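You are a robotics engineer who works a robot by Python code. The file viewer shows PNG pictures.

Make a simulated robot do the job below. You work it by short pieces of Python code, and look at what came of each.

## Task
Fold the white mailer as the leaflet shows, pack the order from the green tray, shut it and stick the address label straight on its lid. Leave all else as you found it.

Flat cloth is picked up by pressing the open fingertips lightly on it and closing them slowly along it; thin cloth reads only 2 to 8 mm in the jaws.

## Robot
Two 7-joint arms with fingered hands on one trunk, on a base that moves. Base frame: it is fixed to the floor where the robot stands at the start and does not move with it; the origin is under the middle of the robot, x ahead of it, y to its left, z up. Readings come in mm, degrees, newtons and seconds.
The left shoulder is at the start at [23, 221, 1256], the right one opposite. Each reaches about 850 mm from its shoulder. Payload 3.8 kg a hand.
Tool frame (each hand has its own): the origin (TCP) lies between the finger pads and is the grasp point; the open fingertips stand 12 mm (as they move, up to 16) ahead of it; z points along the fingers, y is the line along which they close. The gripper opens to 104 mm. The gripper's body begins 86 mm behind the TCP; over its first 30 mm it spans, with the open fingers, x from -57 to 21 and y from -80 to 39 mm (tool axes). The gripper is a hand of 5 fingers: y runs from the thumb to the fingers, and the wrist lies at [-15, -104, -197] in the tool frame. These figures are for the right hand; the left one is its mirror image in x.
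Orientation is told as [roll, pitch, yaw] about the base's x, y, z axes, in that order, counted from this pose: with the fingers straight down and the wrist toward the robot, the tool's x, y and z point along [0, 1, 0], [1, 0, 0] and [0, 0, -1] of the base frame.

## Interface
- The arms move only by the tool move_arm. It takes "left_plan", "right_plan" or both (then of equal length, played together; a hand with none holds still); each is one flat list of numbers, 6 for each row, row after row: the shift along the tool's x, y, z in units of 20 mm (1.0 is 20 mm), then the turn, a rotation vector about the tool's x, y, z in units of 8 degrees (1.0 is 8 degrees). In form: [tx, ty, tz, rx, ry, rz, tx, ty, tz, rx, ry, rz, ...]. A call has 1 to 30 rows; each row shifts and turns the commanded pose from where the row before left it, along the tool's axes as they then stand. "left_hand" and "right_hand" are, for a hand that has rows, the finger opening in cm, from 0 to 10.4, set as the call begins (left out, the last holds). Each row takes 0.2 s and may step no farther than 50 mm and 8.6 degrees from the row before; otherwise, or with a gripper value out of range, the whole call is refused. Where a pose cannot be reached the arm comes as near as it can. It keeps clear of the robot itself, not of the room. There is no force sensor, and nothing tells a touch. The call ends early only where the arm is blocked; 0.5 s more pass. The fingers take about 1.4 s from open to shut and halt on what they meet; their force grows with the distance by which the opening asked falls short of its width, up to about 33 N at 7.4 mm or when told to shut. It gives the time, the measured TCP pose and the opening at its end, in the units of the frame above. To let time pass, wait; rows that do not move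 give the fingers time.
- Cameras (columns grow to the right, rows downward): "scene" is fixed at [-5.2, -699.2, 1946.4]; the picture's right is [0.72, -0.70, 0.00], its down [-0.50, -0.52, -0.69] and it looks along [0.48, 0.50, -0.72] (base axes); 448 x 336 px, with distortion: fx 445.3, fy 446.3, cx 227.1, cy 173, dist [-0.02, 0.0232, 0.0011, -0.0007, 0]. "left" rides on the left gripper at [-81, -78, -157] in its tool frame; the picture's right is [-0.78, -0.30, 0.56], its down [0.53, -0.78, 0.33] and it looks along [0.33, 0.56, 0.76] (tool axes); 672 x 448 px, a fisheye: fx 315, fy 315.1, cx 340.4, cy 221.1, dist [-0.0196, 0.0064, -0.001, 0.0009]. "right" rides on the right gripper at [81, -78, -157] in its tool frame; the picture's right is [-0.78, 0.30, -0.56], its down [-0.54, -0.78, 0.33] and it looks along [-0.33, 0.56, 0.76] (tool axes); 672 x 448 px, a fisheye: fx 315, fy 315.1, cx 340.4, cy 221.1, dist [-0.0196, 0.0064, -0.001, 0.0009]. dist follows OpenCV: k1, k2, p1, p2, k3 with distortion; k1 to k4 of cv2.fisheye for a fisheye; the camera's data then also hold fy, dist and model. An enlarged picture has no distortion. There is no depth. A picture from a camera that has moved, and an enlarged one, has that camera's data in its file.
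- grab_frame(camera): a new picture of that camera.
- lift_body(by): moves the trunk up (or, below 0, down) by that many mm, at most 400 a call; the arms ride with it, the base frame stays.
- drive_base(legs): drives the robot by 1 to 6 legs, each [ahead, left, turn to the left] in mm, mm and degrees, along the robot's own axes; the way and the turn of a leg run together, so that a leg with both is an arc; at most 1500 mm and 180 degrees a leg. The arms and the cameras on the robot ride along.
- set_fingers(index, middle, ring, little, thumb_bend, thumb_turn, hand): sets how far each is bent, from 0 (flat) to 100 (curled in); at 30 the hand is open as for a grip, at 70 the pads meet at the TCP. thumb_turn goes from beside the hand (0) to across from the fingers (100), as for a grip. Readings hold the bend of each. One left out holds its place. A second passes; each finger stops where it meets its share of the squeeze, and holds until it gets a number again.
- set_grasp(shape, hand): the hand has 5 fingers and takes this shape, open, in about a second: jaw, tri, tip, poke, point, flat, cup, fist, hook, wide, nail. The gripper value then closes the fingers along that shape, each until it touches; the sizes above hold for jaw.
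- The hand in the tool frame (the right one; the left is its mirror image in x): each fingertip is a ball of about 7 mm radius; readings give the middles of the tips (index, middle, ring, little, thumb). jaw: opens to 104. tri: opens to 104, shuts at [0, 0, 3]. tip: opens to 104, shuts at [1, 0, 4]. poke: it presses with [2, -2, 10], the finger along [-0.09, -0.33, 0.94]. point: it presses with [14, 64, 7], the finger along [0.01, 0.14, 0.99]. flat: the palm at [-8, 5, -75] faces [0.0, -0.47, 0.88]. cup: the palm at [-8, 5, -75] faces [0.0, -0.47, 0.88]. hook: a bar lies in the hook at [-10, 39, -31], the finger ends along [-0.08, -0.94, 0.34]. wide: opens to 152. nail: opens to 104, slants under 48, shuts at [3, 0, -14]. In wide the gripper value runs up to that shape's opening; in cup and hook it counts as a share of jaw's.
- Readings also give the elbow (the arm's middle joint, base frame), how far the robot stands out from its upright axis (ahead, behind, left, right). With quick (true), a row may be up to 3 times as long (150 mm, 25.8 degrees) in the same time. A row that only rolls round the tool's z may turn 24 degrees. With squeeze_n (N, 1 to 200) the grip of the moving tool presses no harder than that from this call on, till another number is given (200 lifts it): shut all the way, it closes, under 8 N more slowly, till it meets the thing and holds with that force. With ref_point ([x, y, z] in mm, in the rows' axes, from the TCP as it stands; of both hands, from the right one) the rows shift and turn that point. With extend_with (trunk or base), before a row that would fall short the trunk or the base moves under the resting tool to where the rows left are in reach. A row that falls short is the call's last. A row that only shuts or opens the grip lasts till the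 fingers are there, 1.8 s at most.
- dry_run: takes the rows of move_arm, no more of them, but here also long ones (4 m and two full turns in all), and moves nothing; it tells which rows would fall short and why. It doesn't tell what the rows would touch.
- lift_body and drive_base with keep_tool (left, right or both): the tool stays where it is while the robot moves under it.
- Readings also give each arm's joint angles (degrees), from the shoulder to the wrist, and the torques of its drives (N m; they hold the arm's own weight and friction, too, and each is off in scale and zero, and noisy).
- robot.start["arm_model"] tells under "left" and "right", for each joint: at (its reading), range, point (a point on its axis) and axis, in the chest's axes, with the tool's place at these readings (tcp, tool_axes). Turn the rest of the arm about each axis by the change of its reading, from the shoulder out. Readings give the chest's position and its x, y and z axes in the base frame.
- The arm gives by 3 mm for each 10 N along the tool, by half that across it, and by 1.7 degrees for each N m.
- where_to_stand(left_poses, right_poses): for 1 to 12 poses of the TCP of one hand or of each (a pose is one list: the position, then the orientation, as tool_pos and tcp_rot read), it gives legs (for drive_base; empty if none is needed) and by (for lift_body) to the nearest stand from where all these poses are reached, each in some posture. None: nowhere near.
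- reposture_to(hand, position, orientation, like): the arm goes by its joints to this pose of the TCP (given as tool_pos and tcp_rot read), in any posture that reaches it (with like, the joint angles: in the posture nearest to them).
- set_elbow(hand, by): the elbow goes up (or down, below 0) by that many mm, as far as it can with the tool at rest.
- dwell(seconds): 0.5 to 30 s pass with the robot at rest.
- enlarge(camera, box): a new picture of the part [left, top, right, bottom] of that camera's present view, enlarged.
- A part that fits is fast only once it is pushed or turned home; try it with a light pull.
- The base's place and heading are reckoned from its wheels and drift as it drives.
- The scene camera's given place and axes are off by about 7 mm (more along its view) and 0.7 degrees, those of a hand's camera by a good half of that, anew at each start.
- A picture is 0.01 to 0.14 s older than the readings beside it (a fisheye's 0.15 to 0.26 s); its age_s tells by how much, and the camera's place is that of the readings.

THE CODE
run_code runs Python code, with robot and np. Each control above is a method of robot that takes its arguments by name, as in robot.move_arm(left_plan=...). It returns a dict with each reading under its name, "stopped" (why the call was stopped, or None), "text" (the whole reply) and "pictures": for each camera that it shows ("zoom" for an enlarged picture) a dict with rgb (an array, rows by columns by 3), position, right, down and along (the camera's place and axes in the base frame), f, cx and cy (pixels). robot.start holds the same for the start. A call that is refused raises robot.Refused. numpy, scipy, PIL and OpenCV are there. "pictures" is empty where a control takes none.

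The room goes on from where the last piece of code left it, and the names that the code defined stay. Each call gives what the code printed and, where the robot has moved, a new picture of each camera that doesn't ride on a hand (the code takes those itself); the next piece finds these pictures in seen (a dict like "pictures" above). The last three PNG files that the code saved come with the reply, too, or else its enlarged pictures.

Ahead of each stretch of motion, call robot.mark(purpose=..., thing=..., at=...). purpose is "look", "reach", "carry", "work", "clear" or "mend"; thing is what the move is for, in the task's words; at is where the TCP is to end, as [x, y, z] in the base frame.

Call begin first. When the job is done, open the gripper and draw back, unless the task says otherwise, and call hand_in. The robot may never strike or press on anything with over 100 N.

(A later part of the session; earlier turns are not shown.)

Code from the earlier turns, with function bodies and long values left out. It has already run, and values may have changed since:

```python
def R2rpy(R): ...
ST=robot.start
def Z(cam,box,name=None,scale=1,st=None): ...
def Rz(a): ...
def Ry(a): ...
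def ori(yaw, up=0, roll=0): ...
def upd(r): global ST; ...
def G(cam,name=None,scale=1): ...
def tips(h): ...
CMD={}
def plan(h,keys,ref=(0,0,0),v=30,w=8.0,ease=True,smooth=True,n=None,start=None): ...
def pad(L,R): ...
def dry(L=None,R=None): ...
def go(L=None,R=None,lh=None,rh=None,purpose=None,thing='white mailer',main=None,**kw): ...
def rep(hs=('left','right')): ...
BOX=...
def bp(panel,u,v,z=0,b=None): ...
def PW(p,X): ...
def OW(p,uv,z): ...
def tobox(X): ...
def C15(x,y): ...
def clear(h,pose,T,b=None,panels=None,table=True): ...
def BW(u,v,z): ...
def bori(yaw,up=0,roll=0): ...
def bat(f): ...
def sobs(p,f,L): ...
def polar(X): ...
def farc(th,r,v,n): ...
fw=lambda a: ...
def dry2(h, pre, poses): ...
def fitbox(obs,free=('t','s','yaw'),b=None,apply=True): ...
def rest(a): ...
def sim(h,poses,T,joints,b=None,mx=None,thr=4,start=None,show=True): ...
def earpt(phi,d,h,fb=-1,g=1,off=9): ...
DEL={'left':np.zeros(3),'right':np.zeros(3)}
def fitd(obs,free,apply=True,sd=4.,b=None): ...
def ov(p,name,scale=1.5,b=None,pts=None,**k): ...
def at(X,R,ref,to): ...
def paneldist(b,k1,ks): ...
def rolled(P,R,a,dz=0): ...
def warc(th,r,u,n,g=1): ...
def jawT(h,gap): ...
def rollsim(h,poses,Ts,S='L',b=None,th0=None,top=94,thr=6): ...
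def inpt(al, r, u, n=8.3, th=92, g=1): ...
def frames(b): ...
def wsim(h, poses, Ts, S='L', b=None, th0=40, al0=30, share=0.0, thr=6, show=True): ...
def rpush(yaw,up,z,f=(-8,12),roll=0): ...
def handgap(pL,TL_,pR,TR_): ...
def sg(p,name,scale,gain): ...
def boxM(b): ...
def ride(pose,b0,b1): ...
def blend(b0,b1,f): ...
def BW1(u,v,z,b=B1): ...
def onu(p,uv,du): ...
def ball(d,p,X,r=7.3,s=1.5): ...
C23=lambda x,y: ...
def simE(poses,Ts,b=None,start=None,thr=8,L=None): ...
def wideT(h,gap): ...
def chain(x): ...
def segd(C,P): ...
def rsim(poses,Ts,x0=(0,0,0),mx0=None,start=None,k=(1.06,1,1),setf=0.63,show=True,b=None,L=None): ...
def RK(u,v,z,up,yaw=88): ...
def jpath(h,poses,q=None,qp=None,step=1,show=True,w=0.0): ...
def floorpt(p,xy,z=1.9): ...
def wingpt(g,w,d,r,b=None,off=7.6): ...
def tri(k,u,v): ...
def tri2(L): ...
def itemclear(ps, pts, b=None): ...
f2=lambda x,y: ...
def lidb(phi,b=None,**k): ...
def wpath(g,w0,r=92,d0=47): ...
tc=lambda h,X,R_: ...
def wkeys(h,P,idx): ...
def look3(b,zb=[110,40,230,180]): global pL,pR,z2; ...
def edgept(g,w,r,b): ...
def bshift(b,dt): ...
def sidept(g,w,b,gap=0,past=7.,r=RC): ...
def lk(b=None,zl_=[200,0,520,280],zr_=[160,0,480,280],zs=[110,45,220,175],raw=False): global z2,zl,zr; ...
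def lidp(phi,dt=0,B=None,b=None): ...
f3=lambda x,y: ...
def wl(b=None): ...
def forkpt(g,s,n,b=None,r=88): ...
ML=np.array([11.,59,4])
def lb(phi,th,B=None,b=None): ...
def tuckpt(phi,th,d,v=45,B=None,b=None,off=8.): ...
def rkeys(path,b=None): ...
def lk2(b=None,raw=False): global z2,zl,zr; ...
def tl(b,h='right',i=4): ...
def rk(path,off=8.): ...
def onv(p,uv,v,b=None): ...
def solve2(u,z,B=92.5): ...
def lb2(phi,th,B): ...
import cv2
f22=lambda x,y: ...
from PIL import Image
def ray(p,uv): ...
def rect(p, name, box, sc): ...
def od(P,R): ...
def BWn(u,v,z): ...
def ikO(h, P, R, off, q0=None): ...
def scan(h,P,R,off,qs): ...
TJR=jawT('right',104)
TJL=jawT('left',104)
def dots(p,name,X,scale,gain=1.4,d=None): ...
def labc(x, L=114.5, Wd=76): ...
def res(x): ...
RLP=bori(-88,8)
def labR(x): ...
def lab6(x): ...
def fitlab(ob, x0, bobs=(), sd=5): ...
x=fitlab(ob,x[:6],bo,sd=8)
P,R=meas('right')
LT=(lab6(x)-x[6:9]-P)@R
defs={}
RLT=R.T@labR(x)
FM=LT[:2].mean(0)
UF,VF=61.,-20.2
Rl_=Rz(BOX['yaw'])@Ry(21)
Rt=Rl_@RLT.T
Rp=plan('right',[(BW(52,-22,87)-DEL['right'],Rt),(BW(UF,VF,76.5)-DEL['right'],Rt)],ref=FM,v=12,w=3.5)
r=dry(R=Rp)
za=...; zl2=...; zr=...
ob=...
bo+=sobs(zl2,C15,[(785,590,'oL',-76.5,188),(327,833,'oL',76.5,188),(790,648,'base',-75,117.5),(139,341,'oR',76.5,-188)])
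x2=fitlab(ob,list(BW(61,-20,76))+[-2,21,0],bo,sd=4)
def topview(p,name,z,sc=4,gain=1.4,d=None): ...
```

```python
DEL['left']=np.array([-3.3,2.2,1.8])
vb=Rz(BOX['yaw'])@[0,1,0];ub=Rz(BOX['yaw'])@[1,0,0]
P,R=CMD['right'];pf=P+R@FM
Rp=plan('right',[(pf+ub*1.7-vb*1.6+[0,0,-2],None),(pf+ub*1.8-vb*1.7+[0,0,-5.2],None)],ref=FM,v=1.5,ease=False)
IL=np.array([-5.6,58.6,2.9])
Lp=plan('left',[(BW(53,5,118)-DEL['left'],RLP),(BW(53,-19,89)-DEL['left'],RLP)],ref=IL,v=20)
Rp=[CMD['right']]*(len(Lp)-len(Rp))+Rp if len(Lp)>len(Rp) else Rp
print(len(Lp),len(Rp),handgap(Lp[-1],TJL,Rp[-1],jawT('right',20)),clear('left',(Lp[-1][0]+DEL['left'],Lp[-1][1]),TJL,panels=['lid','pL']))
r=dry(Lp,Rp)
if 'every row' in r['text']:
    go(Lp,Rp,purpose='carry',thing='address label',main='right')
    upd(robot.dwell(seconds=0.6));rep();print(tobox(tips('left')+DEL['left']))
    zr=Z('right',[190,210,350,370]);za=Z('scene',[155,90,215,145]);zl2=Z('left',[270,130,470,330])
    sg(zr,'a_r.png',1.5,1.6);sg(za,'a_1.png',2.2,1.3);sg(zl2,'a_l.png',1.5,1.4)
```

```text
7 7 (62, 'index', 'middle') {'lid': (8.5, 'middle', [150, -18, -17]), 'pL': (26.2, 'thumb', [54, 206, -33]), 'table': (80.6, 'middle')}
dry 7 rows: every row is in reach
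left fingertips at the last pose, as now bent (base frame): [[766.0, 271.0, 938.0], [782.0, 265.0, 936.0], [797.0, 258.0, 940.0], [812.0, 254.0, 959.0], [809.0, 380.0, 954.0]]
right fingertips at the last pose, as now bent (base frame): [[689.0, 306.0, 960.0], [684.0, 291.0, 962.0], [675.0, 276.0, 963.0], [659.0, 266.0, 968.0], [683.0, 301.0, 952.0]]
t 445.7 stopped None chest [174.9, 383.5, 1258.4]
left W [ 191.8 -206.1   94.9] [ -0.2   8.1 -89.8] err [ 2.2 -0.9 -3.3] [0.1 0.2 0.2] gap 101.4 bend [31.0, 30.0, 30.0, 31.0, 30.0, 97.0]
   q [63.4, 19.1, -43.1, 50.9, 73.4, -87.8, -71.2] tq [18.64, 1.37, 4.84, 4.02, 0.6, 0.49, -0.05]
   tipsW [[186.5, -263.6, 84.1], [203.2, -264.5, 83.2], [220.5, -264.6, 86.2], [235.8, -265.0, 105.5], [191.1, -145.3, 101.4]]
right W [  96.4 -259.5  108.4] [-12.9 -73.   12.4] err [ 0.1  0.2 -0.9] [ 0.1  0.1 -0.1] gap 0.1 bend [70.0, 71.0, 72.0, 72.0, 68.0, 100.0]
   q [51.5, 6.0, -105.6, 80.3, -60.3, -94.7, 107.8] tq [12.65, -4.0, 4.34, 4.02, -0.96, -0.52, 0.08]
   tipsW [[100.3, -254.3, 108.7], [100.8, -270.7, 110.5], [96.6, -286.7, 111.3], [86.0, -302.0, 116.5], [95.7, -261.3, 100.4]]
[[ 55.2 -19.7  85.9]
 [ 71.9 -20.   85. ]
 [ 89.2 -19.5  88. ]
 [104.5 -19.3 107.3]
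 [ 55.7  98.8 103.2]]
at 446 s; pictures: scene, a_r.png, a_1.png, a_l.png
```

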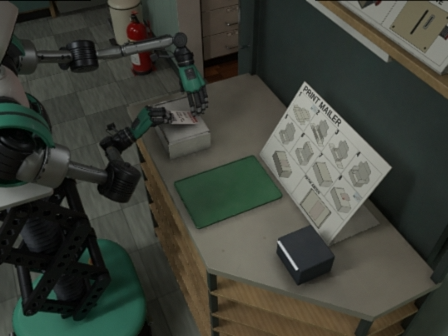

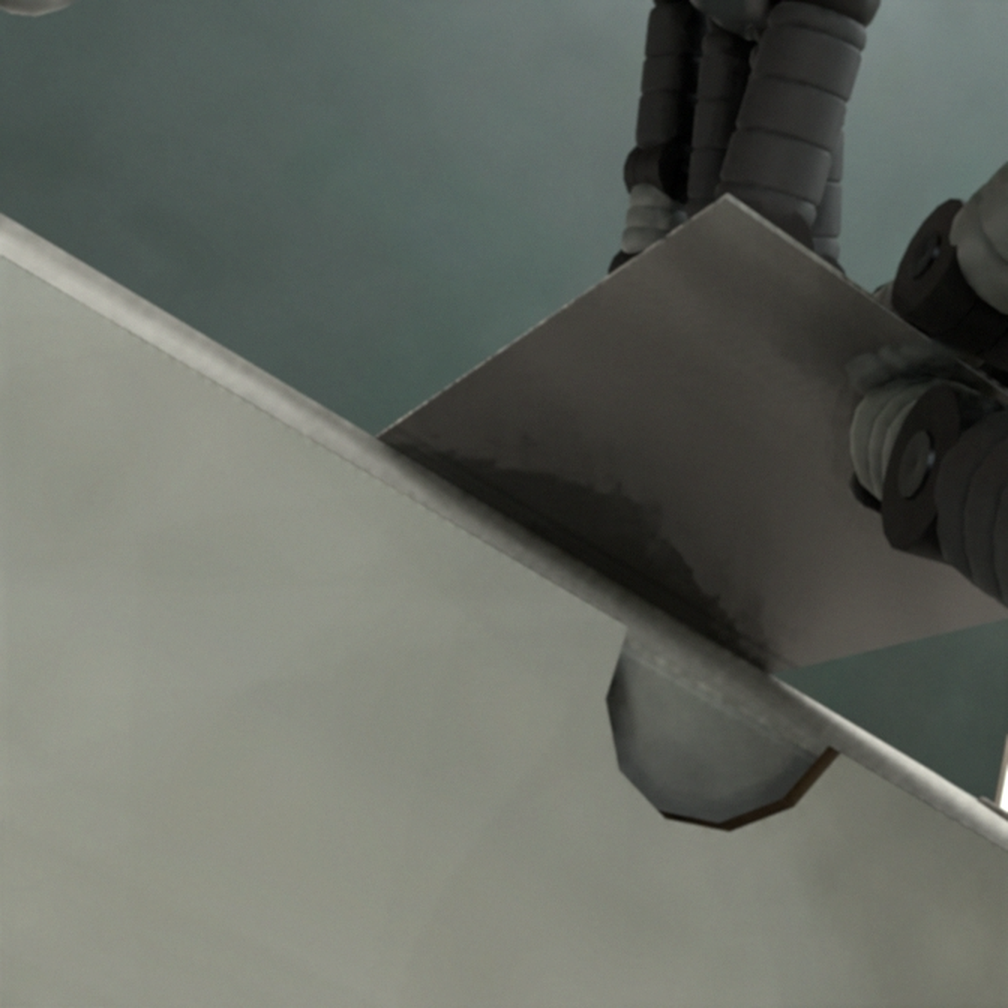

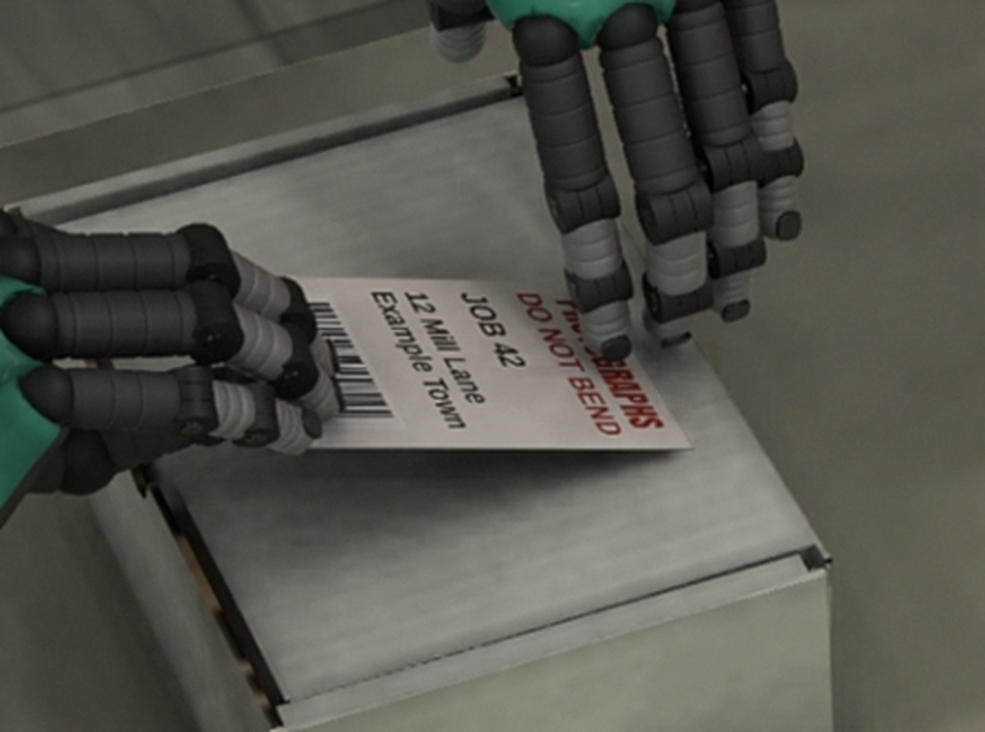

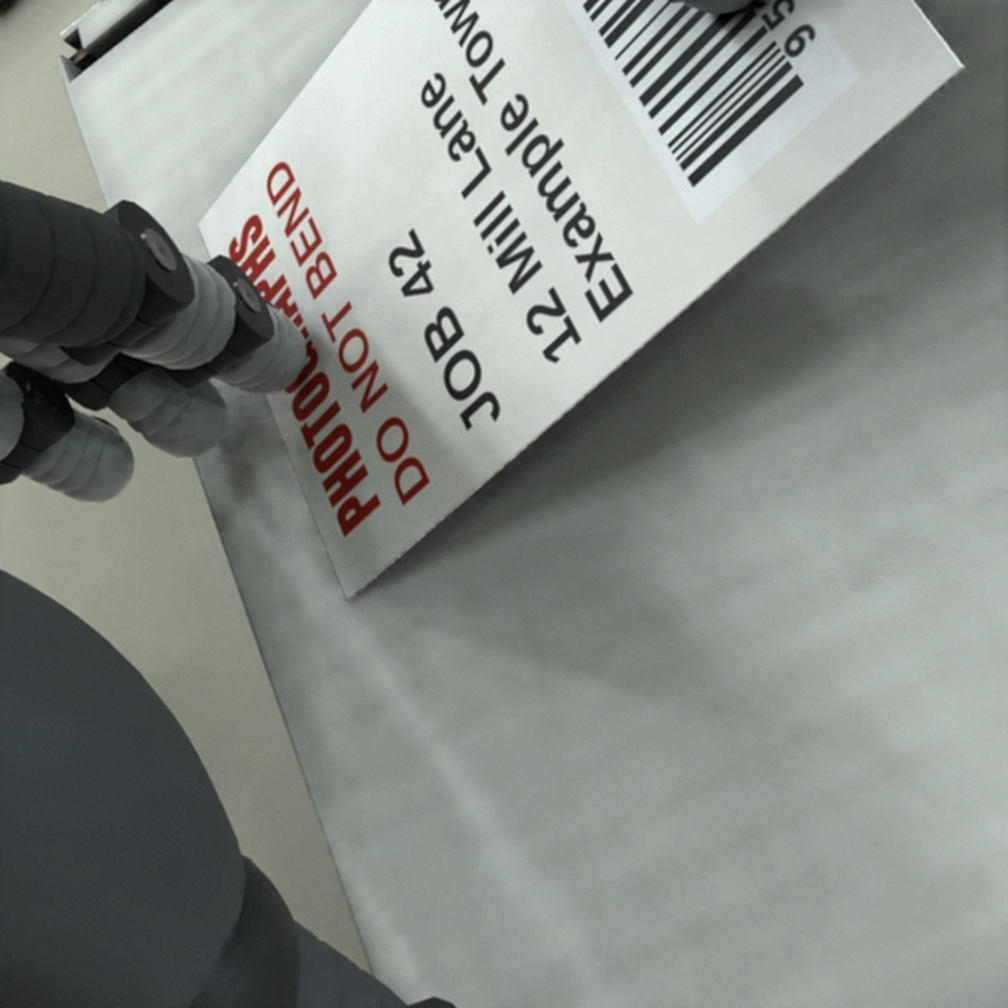

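```python
ob=[(za,f22(692,448),1),(zl2,C15(349,598),0),(zl2,C15(199,224),1),(zl2,C15(963,67),3),(zr,C15(727,194),3)]
bo=sobs(za,f22,[(825,573,'oR',76.5,-188),(513,72,'oL',76.5,188)])+sobs(zl2,C15,[(61,34,'oR',76.5,-188)])
x3=fitlab(ob,list(BW(61,-20,72))+[-2,21,0],bo,sd=3)
C=lab6(x3);print(tobox(C).round(1))
T=tips('left')+x3[9:12];n_=labR(x3)[:,2]
print('index over label',(T[0]-C[0])@n_,'tips',tobox(T).round(1))
dots(za,'a_1.png',list(T)+list(C),2.2,1.3);dots(zl2,'a_l.png',list(T)+list(C),1.5,1.4,d=x3[9:12])
topview(zl2,'a_2.png',72,d=x3[9:12]);
```

```text
far mid [ 189.9 -261.9   72.3] yaw,pitch,roll [-1.6 20.2 -0.2] dR [-2.9  5.6  1.8] dL [-3.9  3.9  0.7] dbox [-0.9 -0.6  0.4]
res [0.2 0.  0.2 0.  0.1 0.4 0.4 0.2]
[[ 61.6  18.1  72.2]
 [ 62.2 -57.9  72.4]
 [-45.2 -58.6 112.1]
 [-45.8  17.4 111.8]]
index over label 9.252576671711688 tips [[ 54.6 -18.   84.9]
 [ 71.3 -18.3  84. ]
 [ 88.6 -17.7  86.9]
 [103.9 -17.6 106.3]
 [ 55.1 100.5 102.1]]
at 446 s; pictures: a_1.png, a_l.png, a_2.png
```

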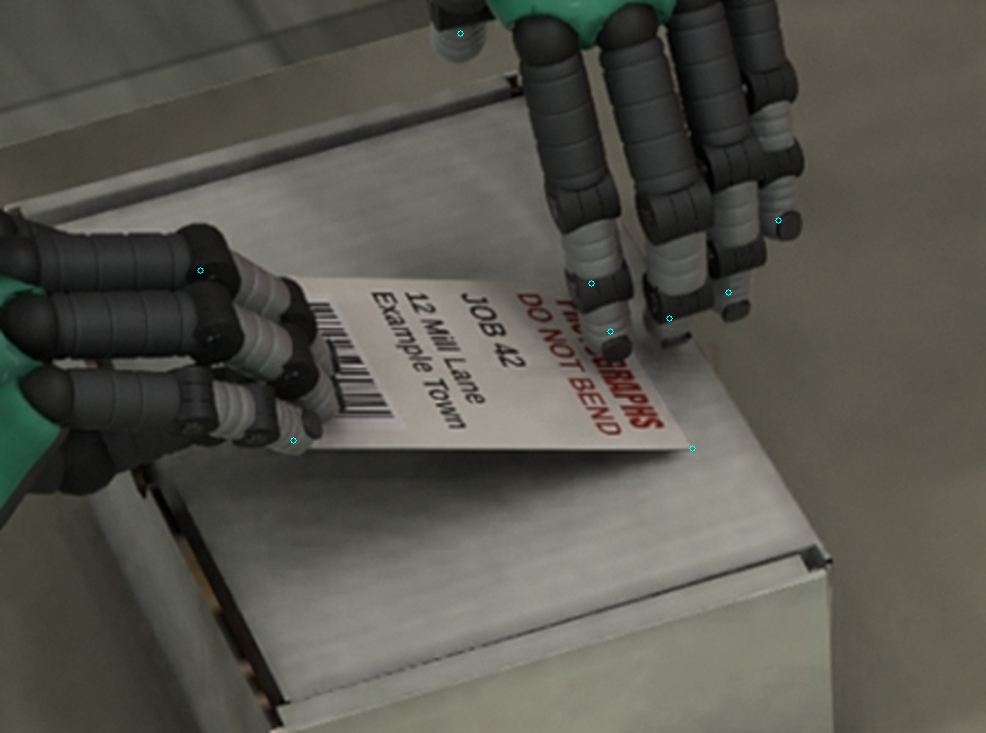

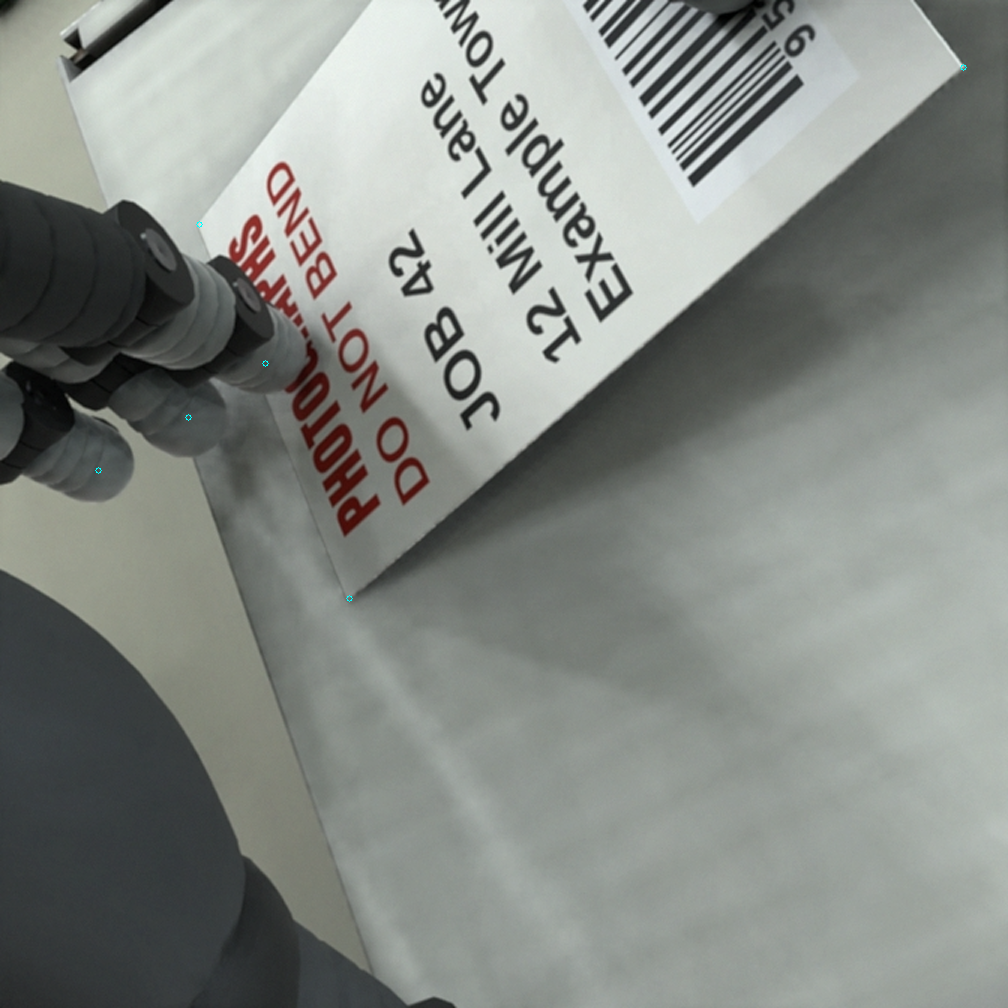

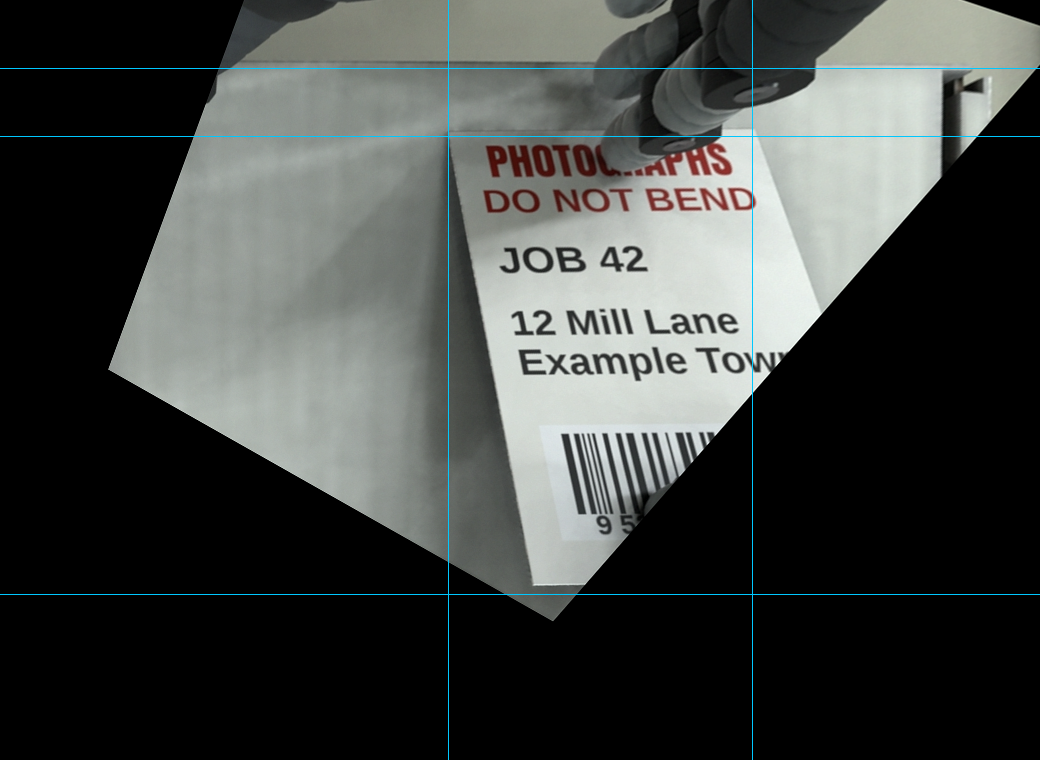

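```python
DEL['left']=x3[9:12].copy()
P,R=CMD['left'];pl0=P+R@IL
Lp=plan('left',[(pl0+[0,0,-4.2]-ub*0.5,None)],ref=IL,v=2.2,ease=False)
go(L=Lp,purpose='work',thing='address label')
rep(('left',));print(tobox(tips('left')+DEL['left']).round(1),ST['left_fingertips'])
za=Z('scene',[155,90,215,145]);zl2=Z('left',[270,130,470,330])
sg(za,'a_1.png',2.2,1.3);sg(zl2,'a_l.png',1.5,1.4)
```

```text
t 446.5 stopped None chest [174.8, 383.6, 1258.4]
left W [ 189.7 -206.1   91.7] [ -0.1   8.  -89.8] err [ 0.6 -1.  -2.3] [-0.   0.1  0.2] gap 101.4 bend [31.0, 30.0, 30.0, 31.0, 30.0, 97.0]
   q [63.0, 19.3, -43.0, 51.1, 73.4, -87.6, -71.4] tq [17.56, 1.03, 4.54, 3.86, 0.57, 0.23, 0.01]
   tipsW [[184.4, -263.7, 81.0], [201.1, -264.7, 80.1], [218.4, -264.7, 83.1], [233.7, -265.0, 102.5], [189.0, -145.3, 98.0]]
[[ 52.5 -18.2  81.8]
 [ 69.2 -18.5  80.9]
 [ 86.5 -17.9  83.9]
 [101.8 -17.7 103.3]
 [ 53.  100.3  98.8]] [[-5.5, 58.5, 2.6], [11.2, 59.6, 3.3], [28.5, 59.3, 0.3], [43.7, 57.0, -19.0], [-0.4, -61.1, 2.2]]
at 446 s; pictures: scene, a_1.png, a_l.png
```

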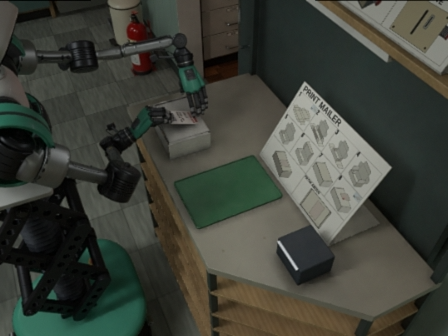

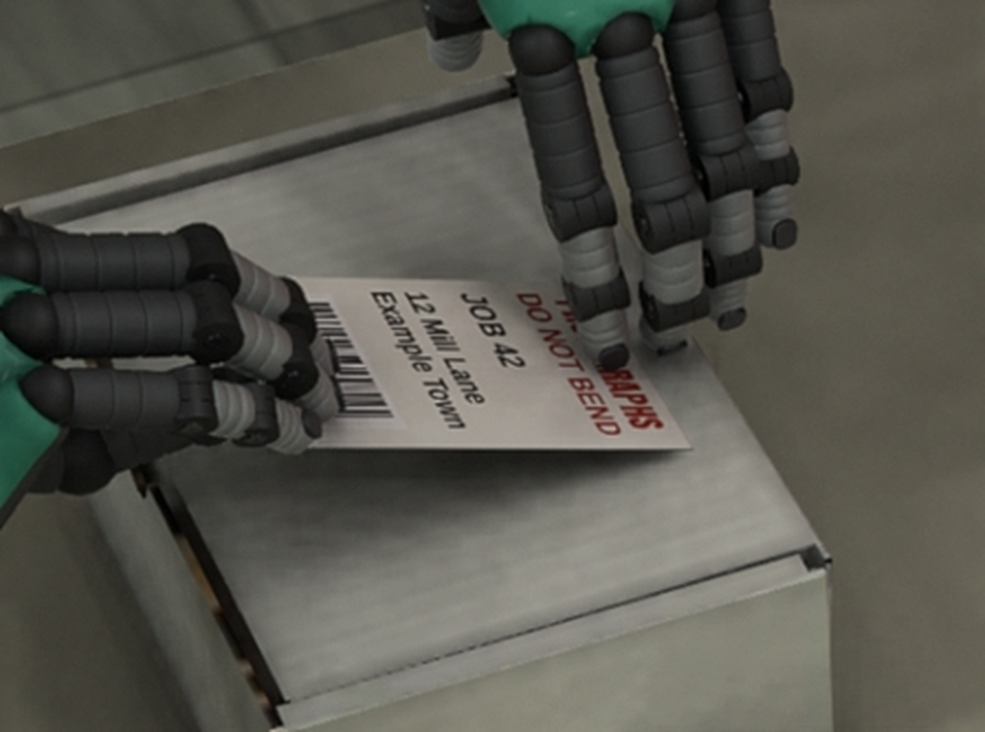

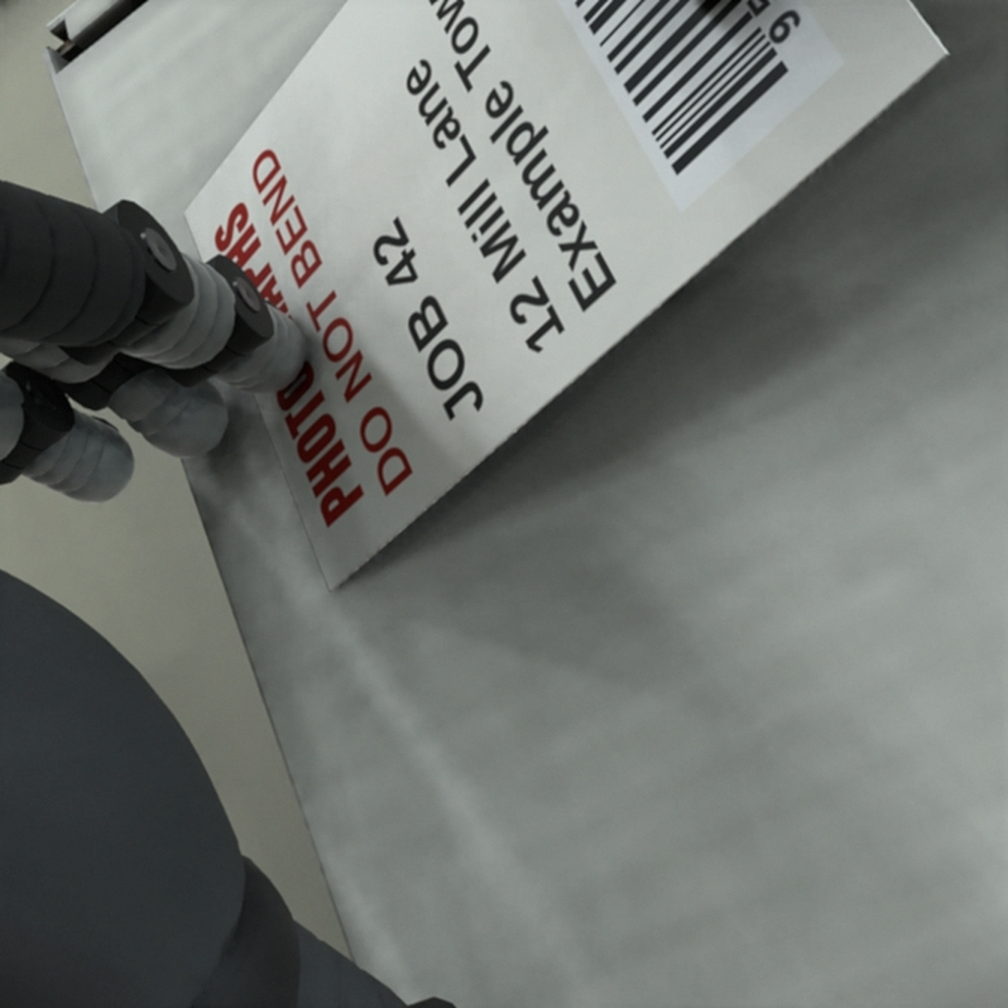

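```python
P,R=CMD['left'];Lp=[(P+[0,0,-1.4],R)]
P,R=CMD['right']
go(Lp,[(P,R)],rh=1.6,purpose='work',thing='address label',main='right')
zl1=Z('left',[270,130,470,330]);print(ST['right_finger_gap'],ST['left_joint torques'])
Rp=plan('right',[(P-ub*14+[0,0,1],None),(P-ub*48+[0,0,1],None)],v=8)
go(R=Rp,purpose='clear',thing='address label')
upd(robot.dwell(seconds=0.5));rep();print(tobox(tips('left')+DEL['left']).round(1))
za=Z('scene',[140,85,222,165]);zl2=Z('left',[260,80,540,360])
sg(zl1,'a_2.png',1.0,1.4);sg(za,'a_1.png',2.2,1.3);sg(zl2,'a_l.png',1.5,1.4)
```

```text
0.1 [16.61, 1.01, 3.86, 2.94, 0.27, 0.27, -0.15]
t 449.8 stopped None chest [174.6, 383.5, 1258.6]
left W [ 191.4 -205.7   91.7] [ -0.2   7.9 -89.8] err [ 2.4 -0.6 -0.9] [-0.1  0.2  0.2] gap 101.7 bend [30.0, 30.0, 30.0, 31.0, 30.0, 97.0]
   q [62.9, 19.2, -43.0, 50.8, 73.4, -87.4, -71.6] tq [17.21, 1.36, 4.45, 3.72, 0.36, 0.39, -0.12]
   tipsW [[185.8, -263.2, 80.7], [202.9, -264.3, 80.2], [220.2, -264.3, 83.2], [235.5, -264.6, 102.6], [190.8, -144.9, 97.9]]
right W [  48.3 -257.1  108.2] [-12.9 -73.   12.3] err [-0.   1.  -2.1] [ 0.1  0.1 -0.2] gap 18.2 bend [64.0, 64.0, 65.0, 64.0, 62.0, 100.0]
   q [45.1, 7.8, -103.3, 86.6, -67.7, -96.7, 101.9] tq [11.24, -4.5, 3.8, 4.57, -1.01, -0.46, 0.14]
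   tipsW [[56.1, -250.4, 120.5], [56.0, -267.5, 122.1], [52.9, -283.0, 124.6], [42.1, -298.0, 130.9], [46.6, -257.5, 91.1]]
[[ 53.8 -17.6  81.5]
 [ 71.  -18.   81. ]
 [ 88.3 -17.5  83.9]
 [103.5 -17.2 103.3]
 [ 54.7 100.8  98.7]]
at 450 s; pictures: scene, a_2.png, a_1.png, a_l.png
```

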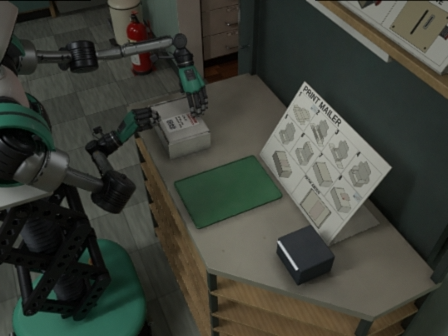

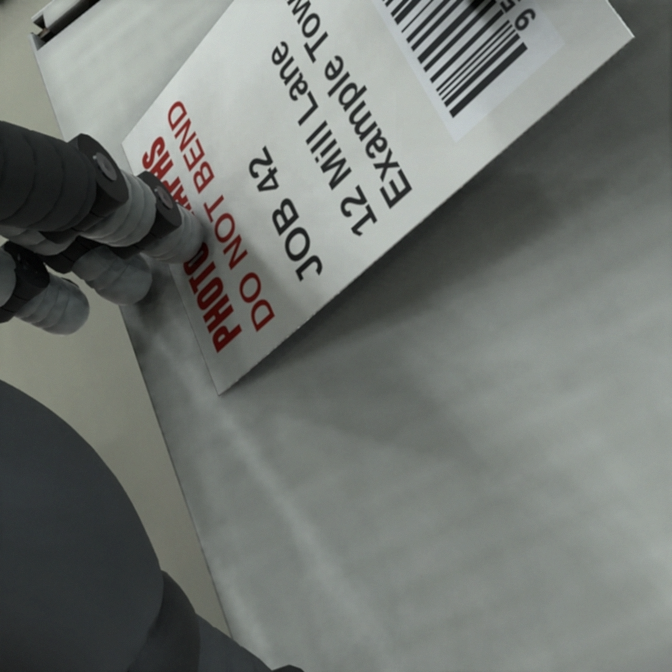

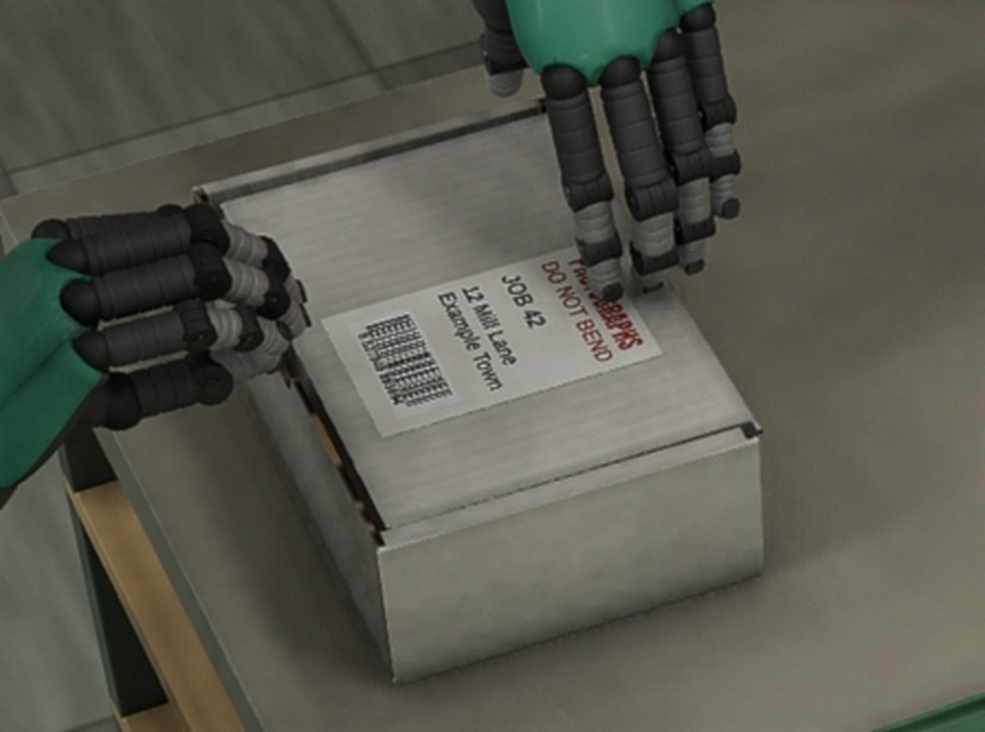

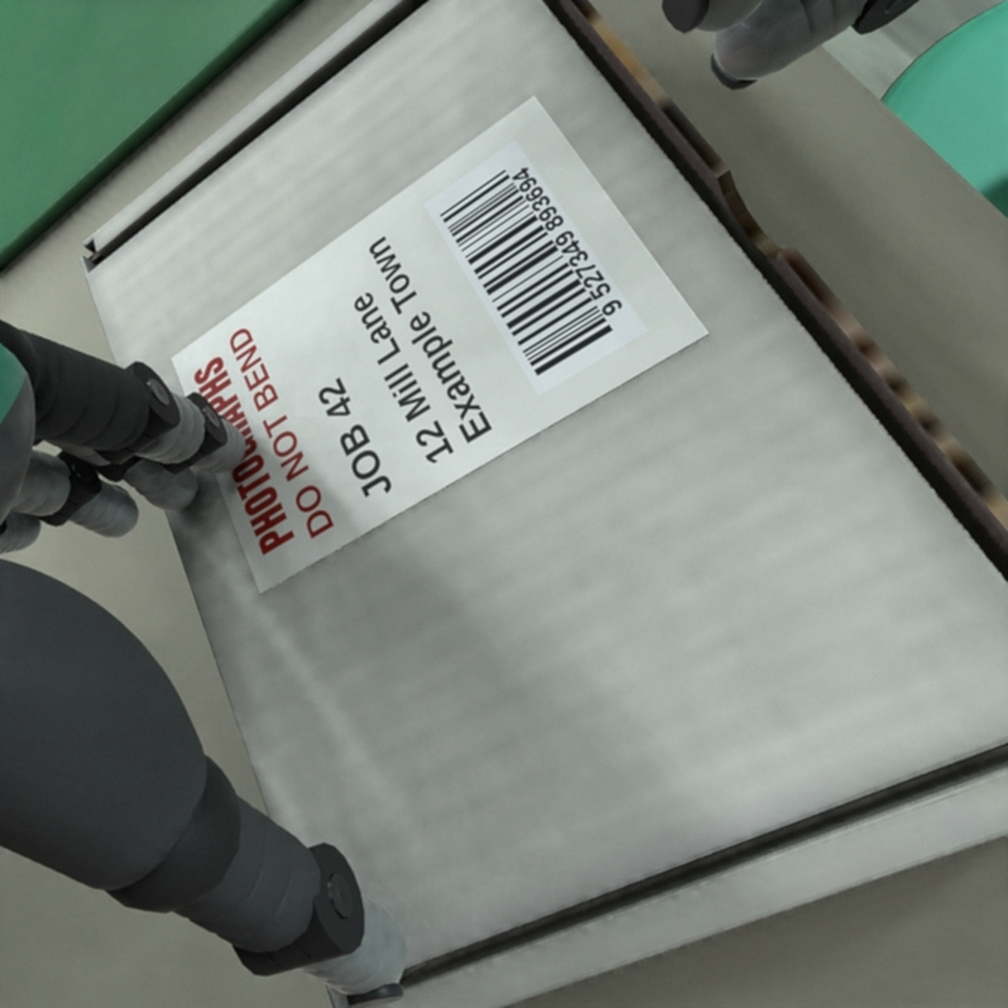

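```python
zl3=Z('left',[255,50,590,400])
topview(zl3,'a_l.png',71.5);topview(za,'a_1.png',71.5)
c1=np.array([tobox(OW(zl2,C15(*q),z-DEL['left'][2])[0]+DEL['left']) for q,z in (((262,593),72),((171,358),72),((534,96),70.5),((709,333),70.5))]);print(c1.round(1))
c2=np.array([tobox(OW(za,f22(*q),z)[0]) for q,z in (((662,355),72),((384,437),70.5),((322,318),70.5))]);print(c2.round(1))
ang=lambda a,b_:np.degrees(np.arctan2((a-b_)[1],(a-b_)[0])).round(2)
print('yaw',ang(c1[0],c1[3]),ang(c1[1],c1[2]),ang(c2[0],c2[1]),'centre',c1.mean(0))
```

```text
[[ 59.7  17.8  72. ]
 [ 60.1 -58.6  72. ]
 [-54.3 -58.2  70.5]
 [-54.2  17.9  70.5]]
[[ 60.4 -57.2  72. ]
 [-52.4 -57.8  70.5]
 [-52.7  18.5  70.5]]
yaw -0.09 -0.22 0.34 centre [  2.8 -20.3  71.3]
at 450 s; pictures: a_l.png, a_1.png
```

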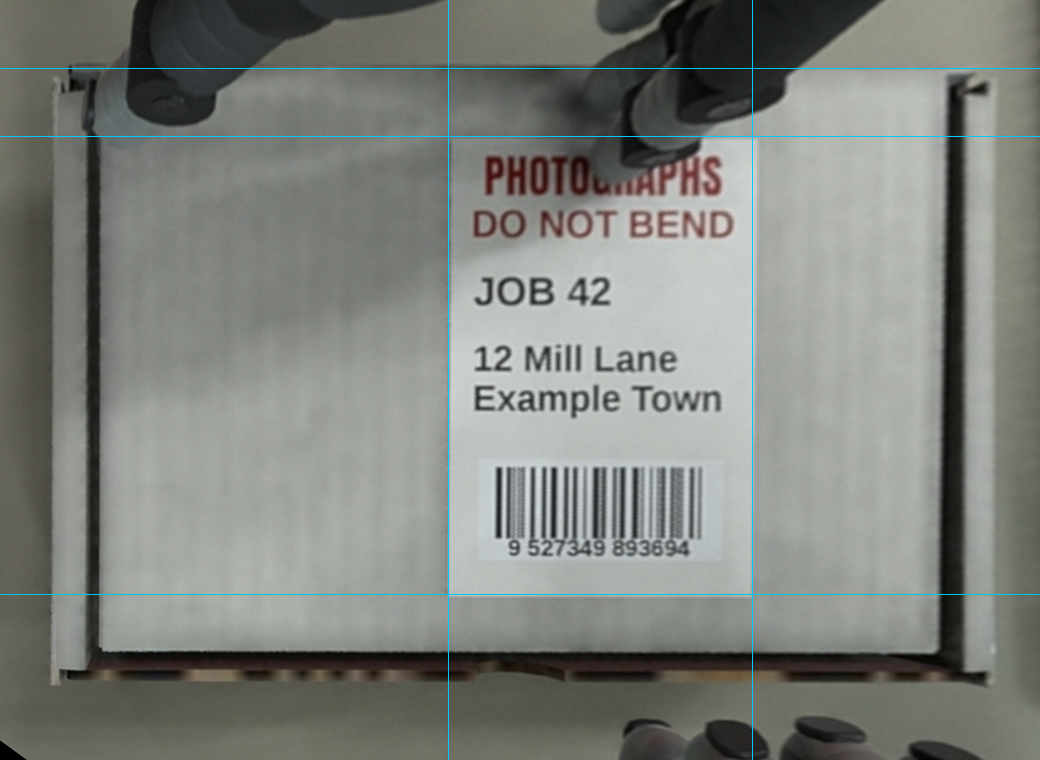

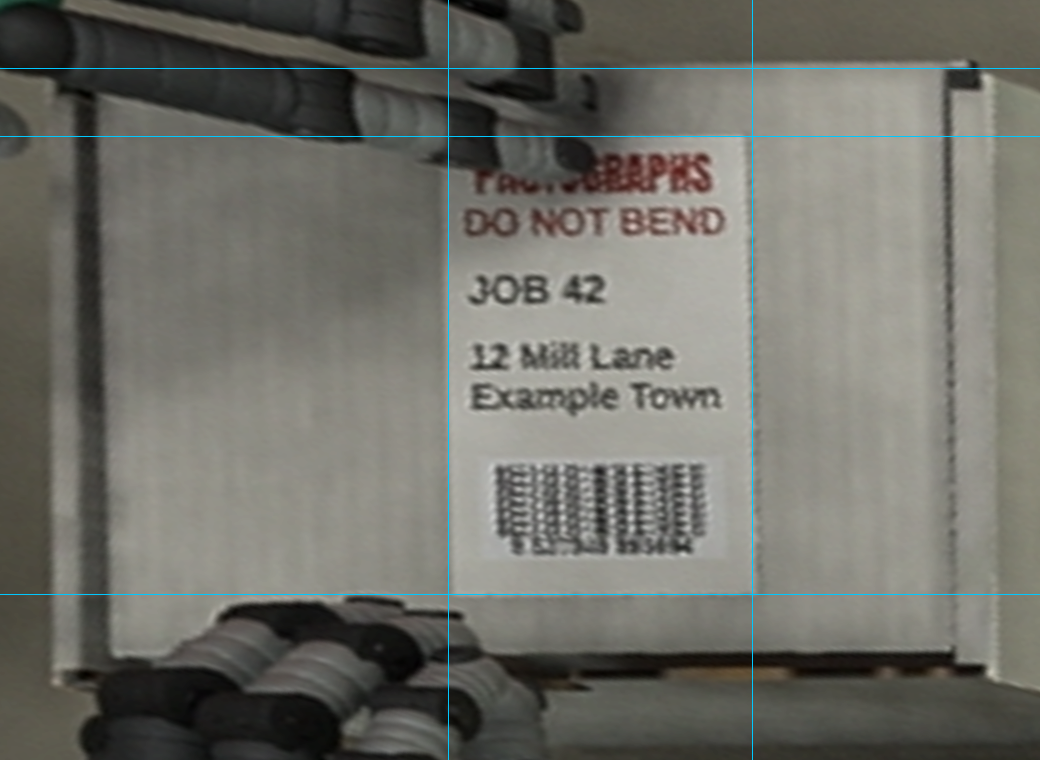

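```python
RLQ=bori(-88,8)
def lpt(u,v,z,R_=RLQ): return (BW(u,v,z)-DEL['left']-R_@ML,R_)
P,R=CMD['left'];c0=tobox(P+R@ML+DEL['left']);print(c0)
Lp=[lpt(c0[0],c0[1],88),lpt(c0[0]-8,-19,96),lpt(38,-20,99),lpt(15,-20,96),lpt(10,-20,89),lpt(10,-20,81),lpt(10,-20,76),lpt(10,-20,73.5),lpt(10,-20,73.5),lpt(10,-20,73.5)]
Rp=plan('right',[([10,-285,125],ori(0,-66)),([-45,-400,165],ori(0,-50))],v=26,w=5,n=len(Lp))
print([handgap(l,TJL,r_,TJR)[0] for l,r_ in zip(*pad(Lp,Rp)[:2])])
print([clear('right',r_,jawT('right',min(104,18+16*i)),panels=['lid','F'])['F'][0] for i,r_ in enumerate(Rp)])
r=dry(Lp,Rp)
if 'every row' in r['text']:
    go(Lp,Rp,rh=10.4,purpose='work',thing='address label',main='left')
    rep();print(tobox(tips('left')+DEL['left']).round(1))
    za=Z('scene',[140,85,222,165]);zl2=Z('left',[230,60,560,400]);zr=G('right','a_r.png',1.5)
    sg(za,'a_1.png',2.2,1.3);sg(zl2,'a_l.png',1.5,1.4)
```

```text
[ 68.1 -16.8  81.2]
[101, 109, 102, 97, 110, 128, 146, 163, 180, 189]
[21.5, 35.1, 51.1, 66.6, 81.9, 96.6, 108.6, 119.9, 131.7, 138.4]
dry 10 rows: every row is in reach
left fingertips at the last pose, as now bent (base frame): [[710.0, 289.0, 923.0], [726.0, 283.0, 922.0], [742.0, 277.0, 926.0], [756.0, 272.0, 945.0], [754.0, 398.0, 941.0]]
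right fingertips at the last pose, as now bent (base frame): [[518.0, 218.0, 1024.0], [512.0, 202.0, 1024.0], [504.0, 187.0, 1027.0], [491.0, 176.0, 1036.0], [496.0, 221.0, 1000.0]]
t 452.4 stopped None chest [173.6, 384.2, 1258.5]
left W [ 131.8 -207.    89.1] [  0.5   7.  -89.7] err [ 1.  -0.9  4.2] [-1.  -0.5  0.3] gap 101.7 bend [30.0, 31.0, 30.0, 31.0, 30.0, 97.0]
   q [51.4, 28.8, -40.4, 75.2, 74.8, -87.7, -61.5] tq [10.32, 2.07, 2.97, 1.88, -0.24, -0.03, -0.03]
   tipsW [[126.3, -264.6, 79.0], [143.2, -264.6, 77.8], [160.6, -265.7, 81.8], [175.7, -265.7, 101.4], [130.9, -148.4, 94.3]]
right W [ -46.5 -399.6  164.8] [  0.3 -50.1  -0.4] err [-1.5  0.4 -0.2] [ 0.2 -0.1 -0.1] gap 97.2 bend [32.0, 30.0, 30.0, 30.0, 34.0, 97.0]
   q [37.9, 41.2, -95.2, 139.6, -55.8, -97.9, 85.6] tq [7.63, 0.2, 2.85, 6.31, -1.13, -0.03, 0.06]
   tipsW [[-8.8, -393.6, 203.4], [-6.0, -411.2, 208.0], [-7.8, -427.1, 210.9], [-24.2, -443.2, 220.0], [-84.5, -399.1, 118.1]]
[[ -5.6 -21.   79.7]
 [ 11.3 -20.4  78.6]
 [ 28.8 -20.9  82.6]
 [ 43.8 -20.4 102.2]
 [ -4.9  95.3  95. ]]
at 453 s; pictures: scene, a_r.png, a_1.png, a_l.png
```

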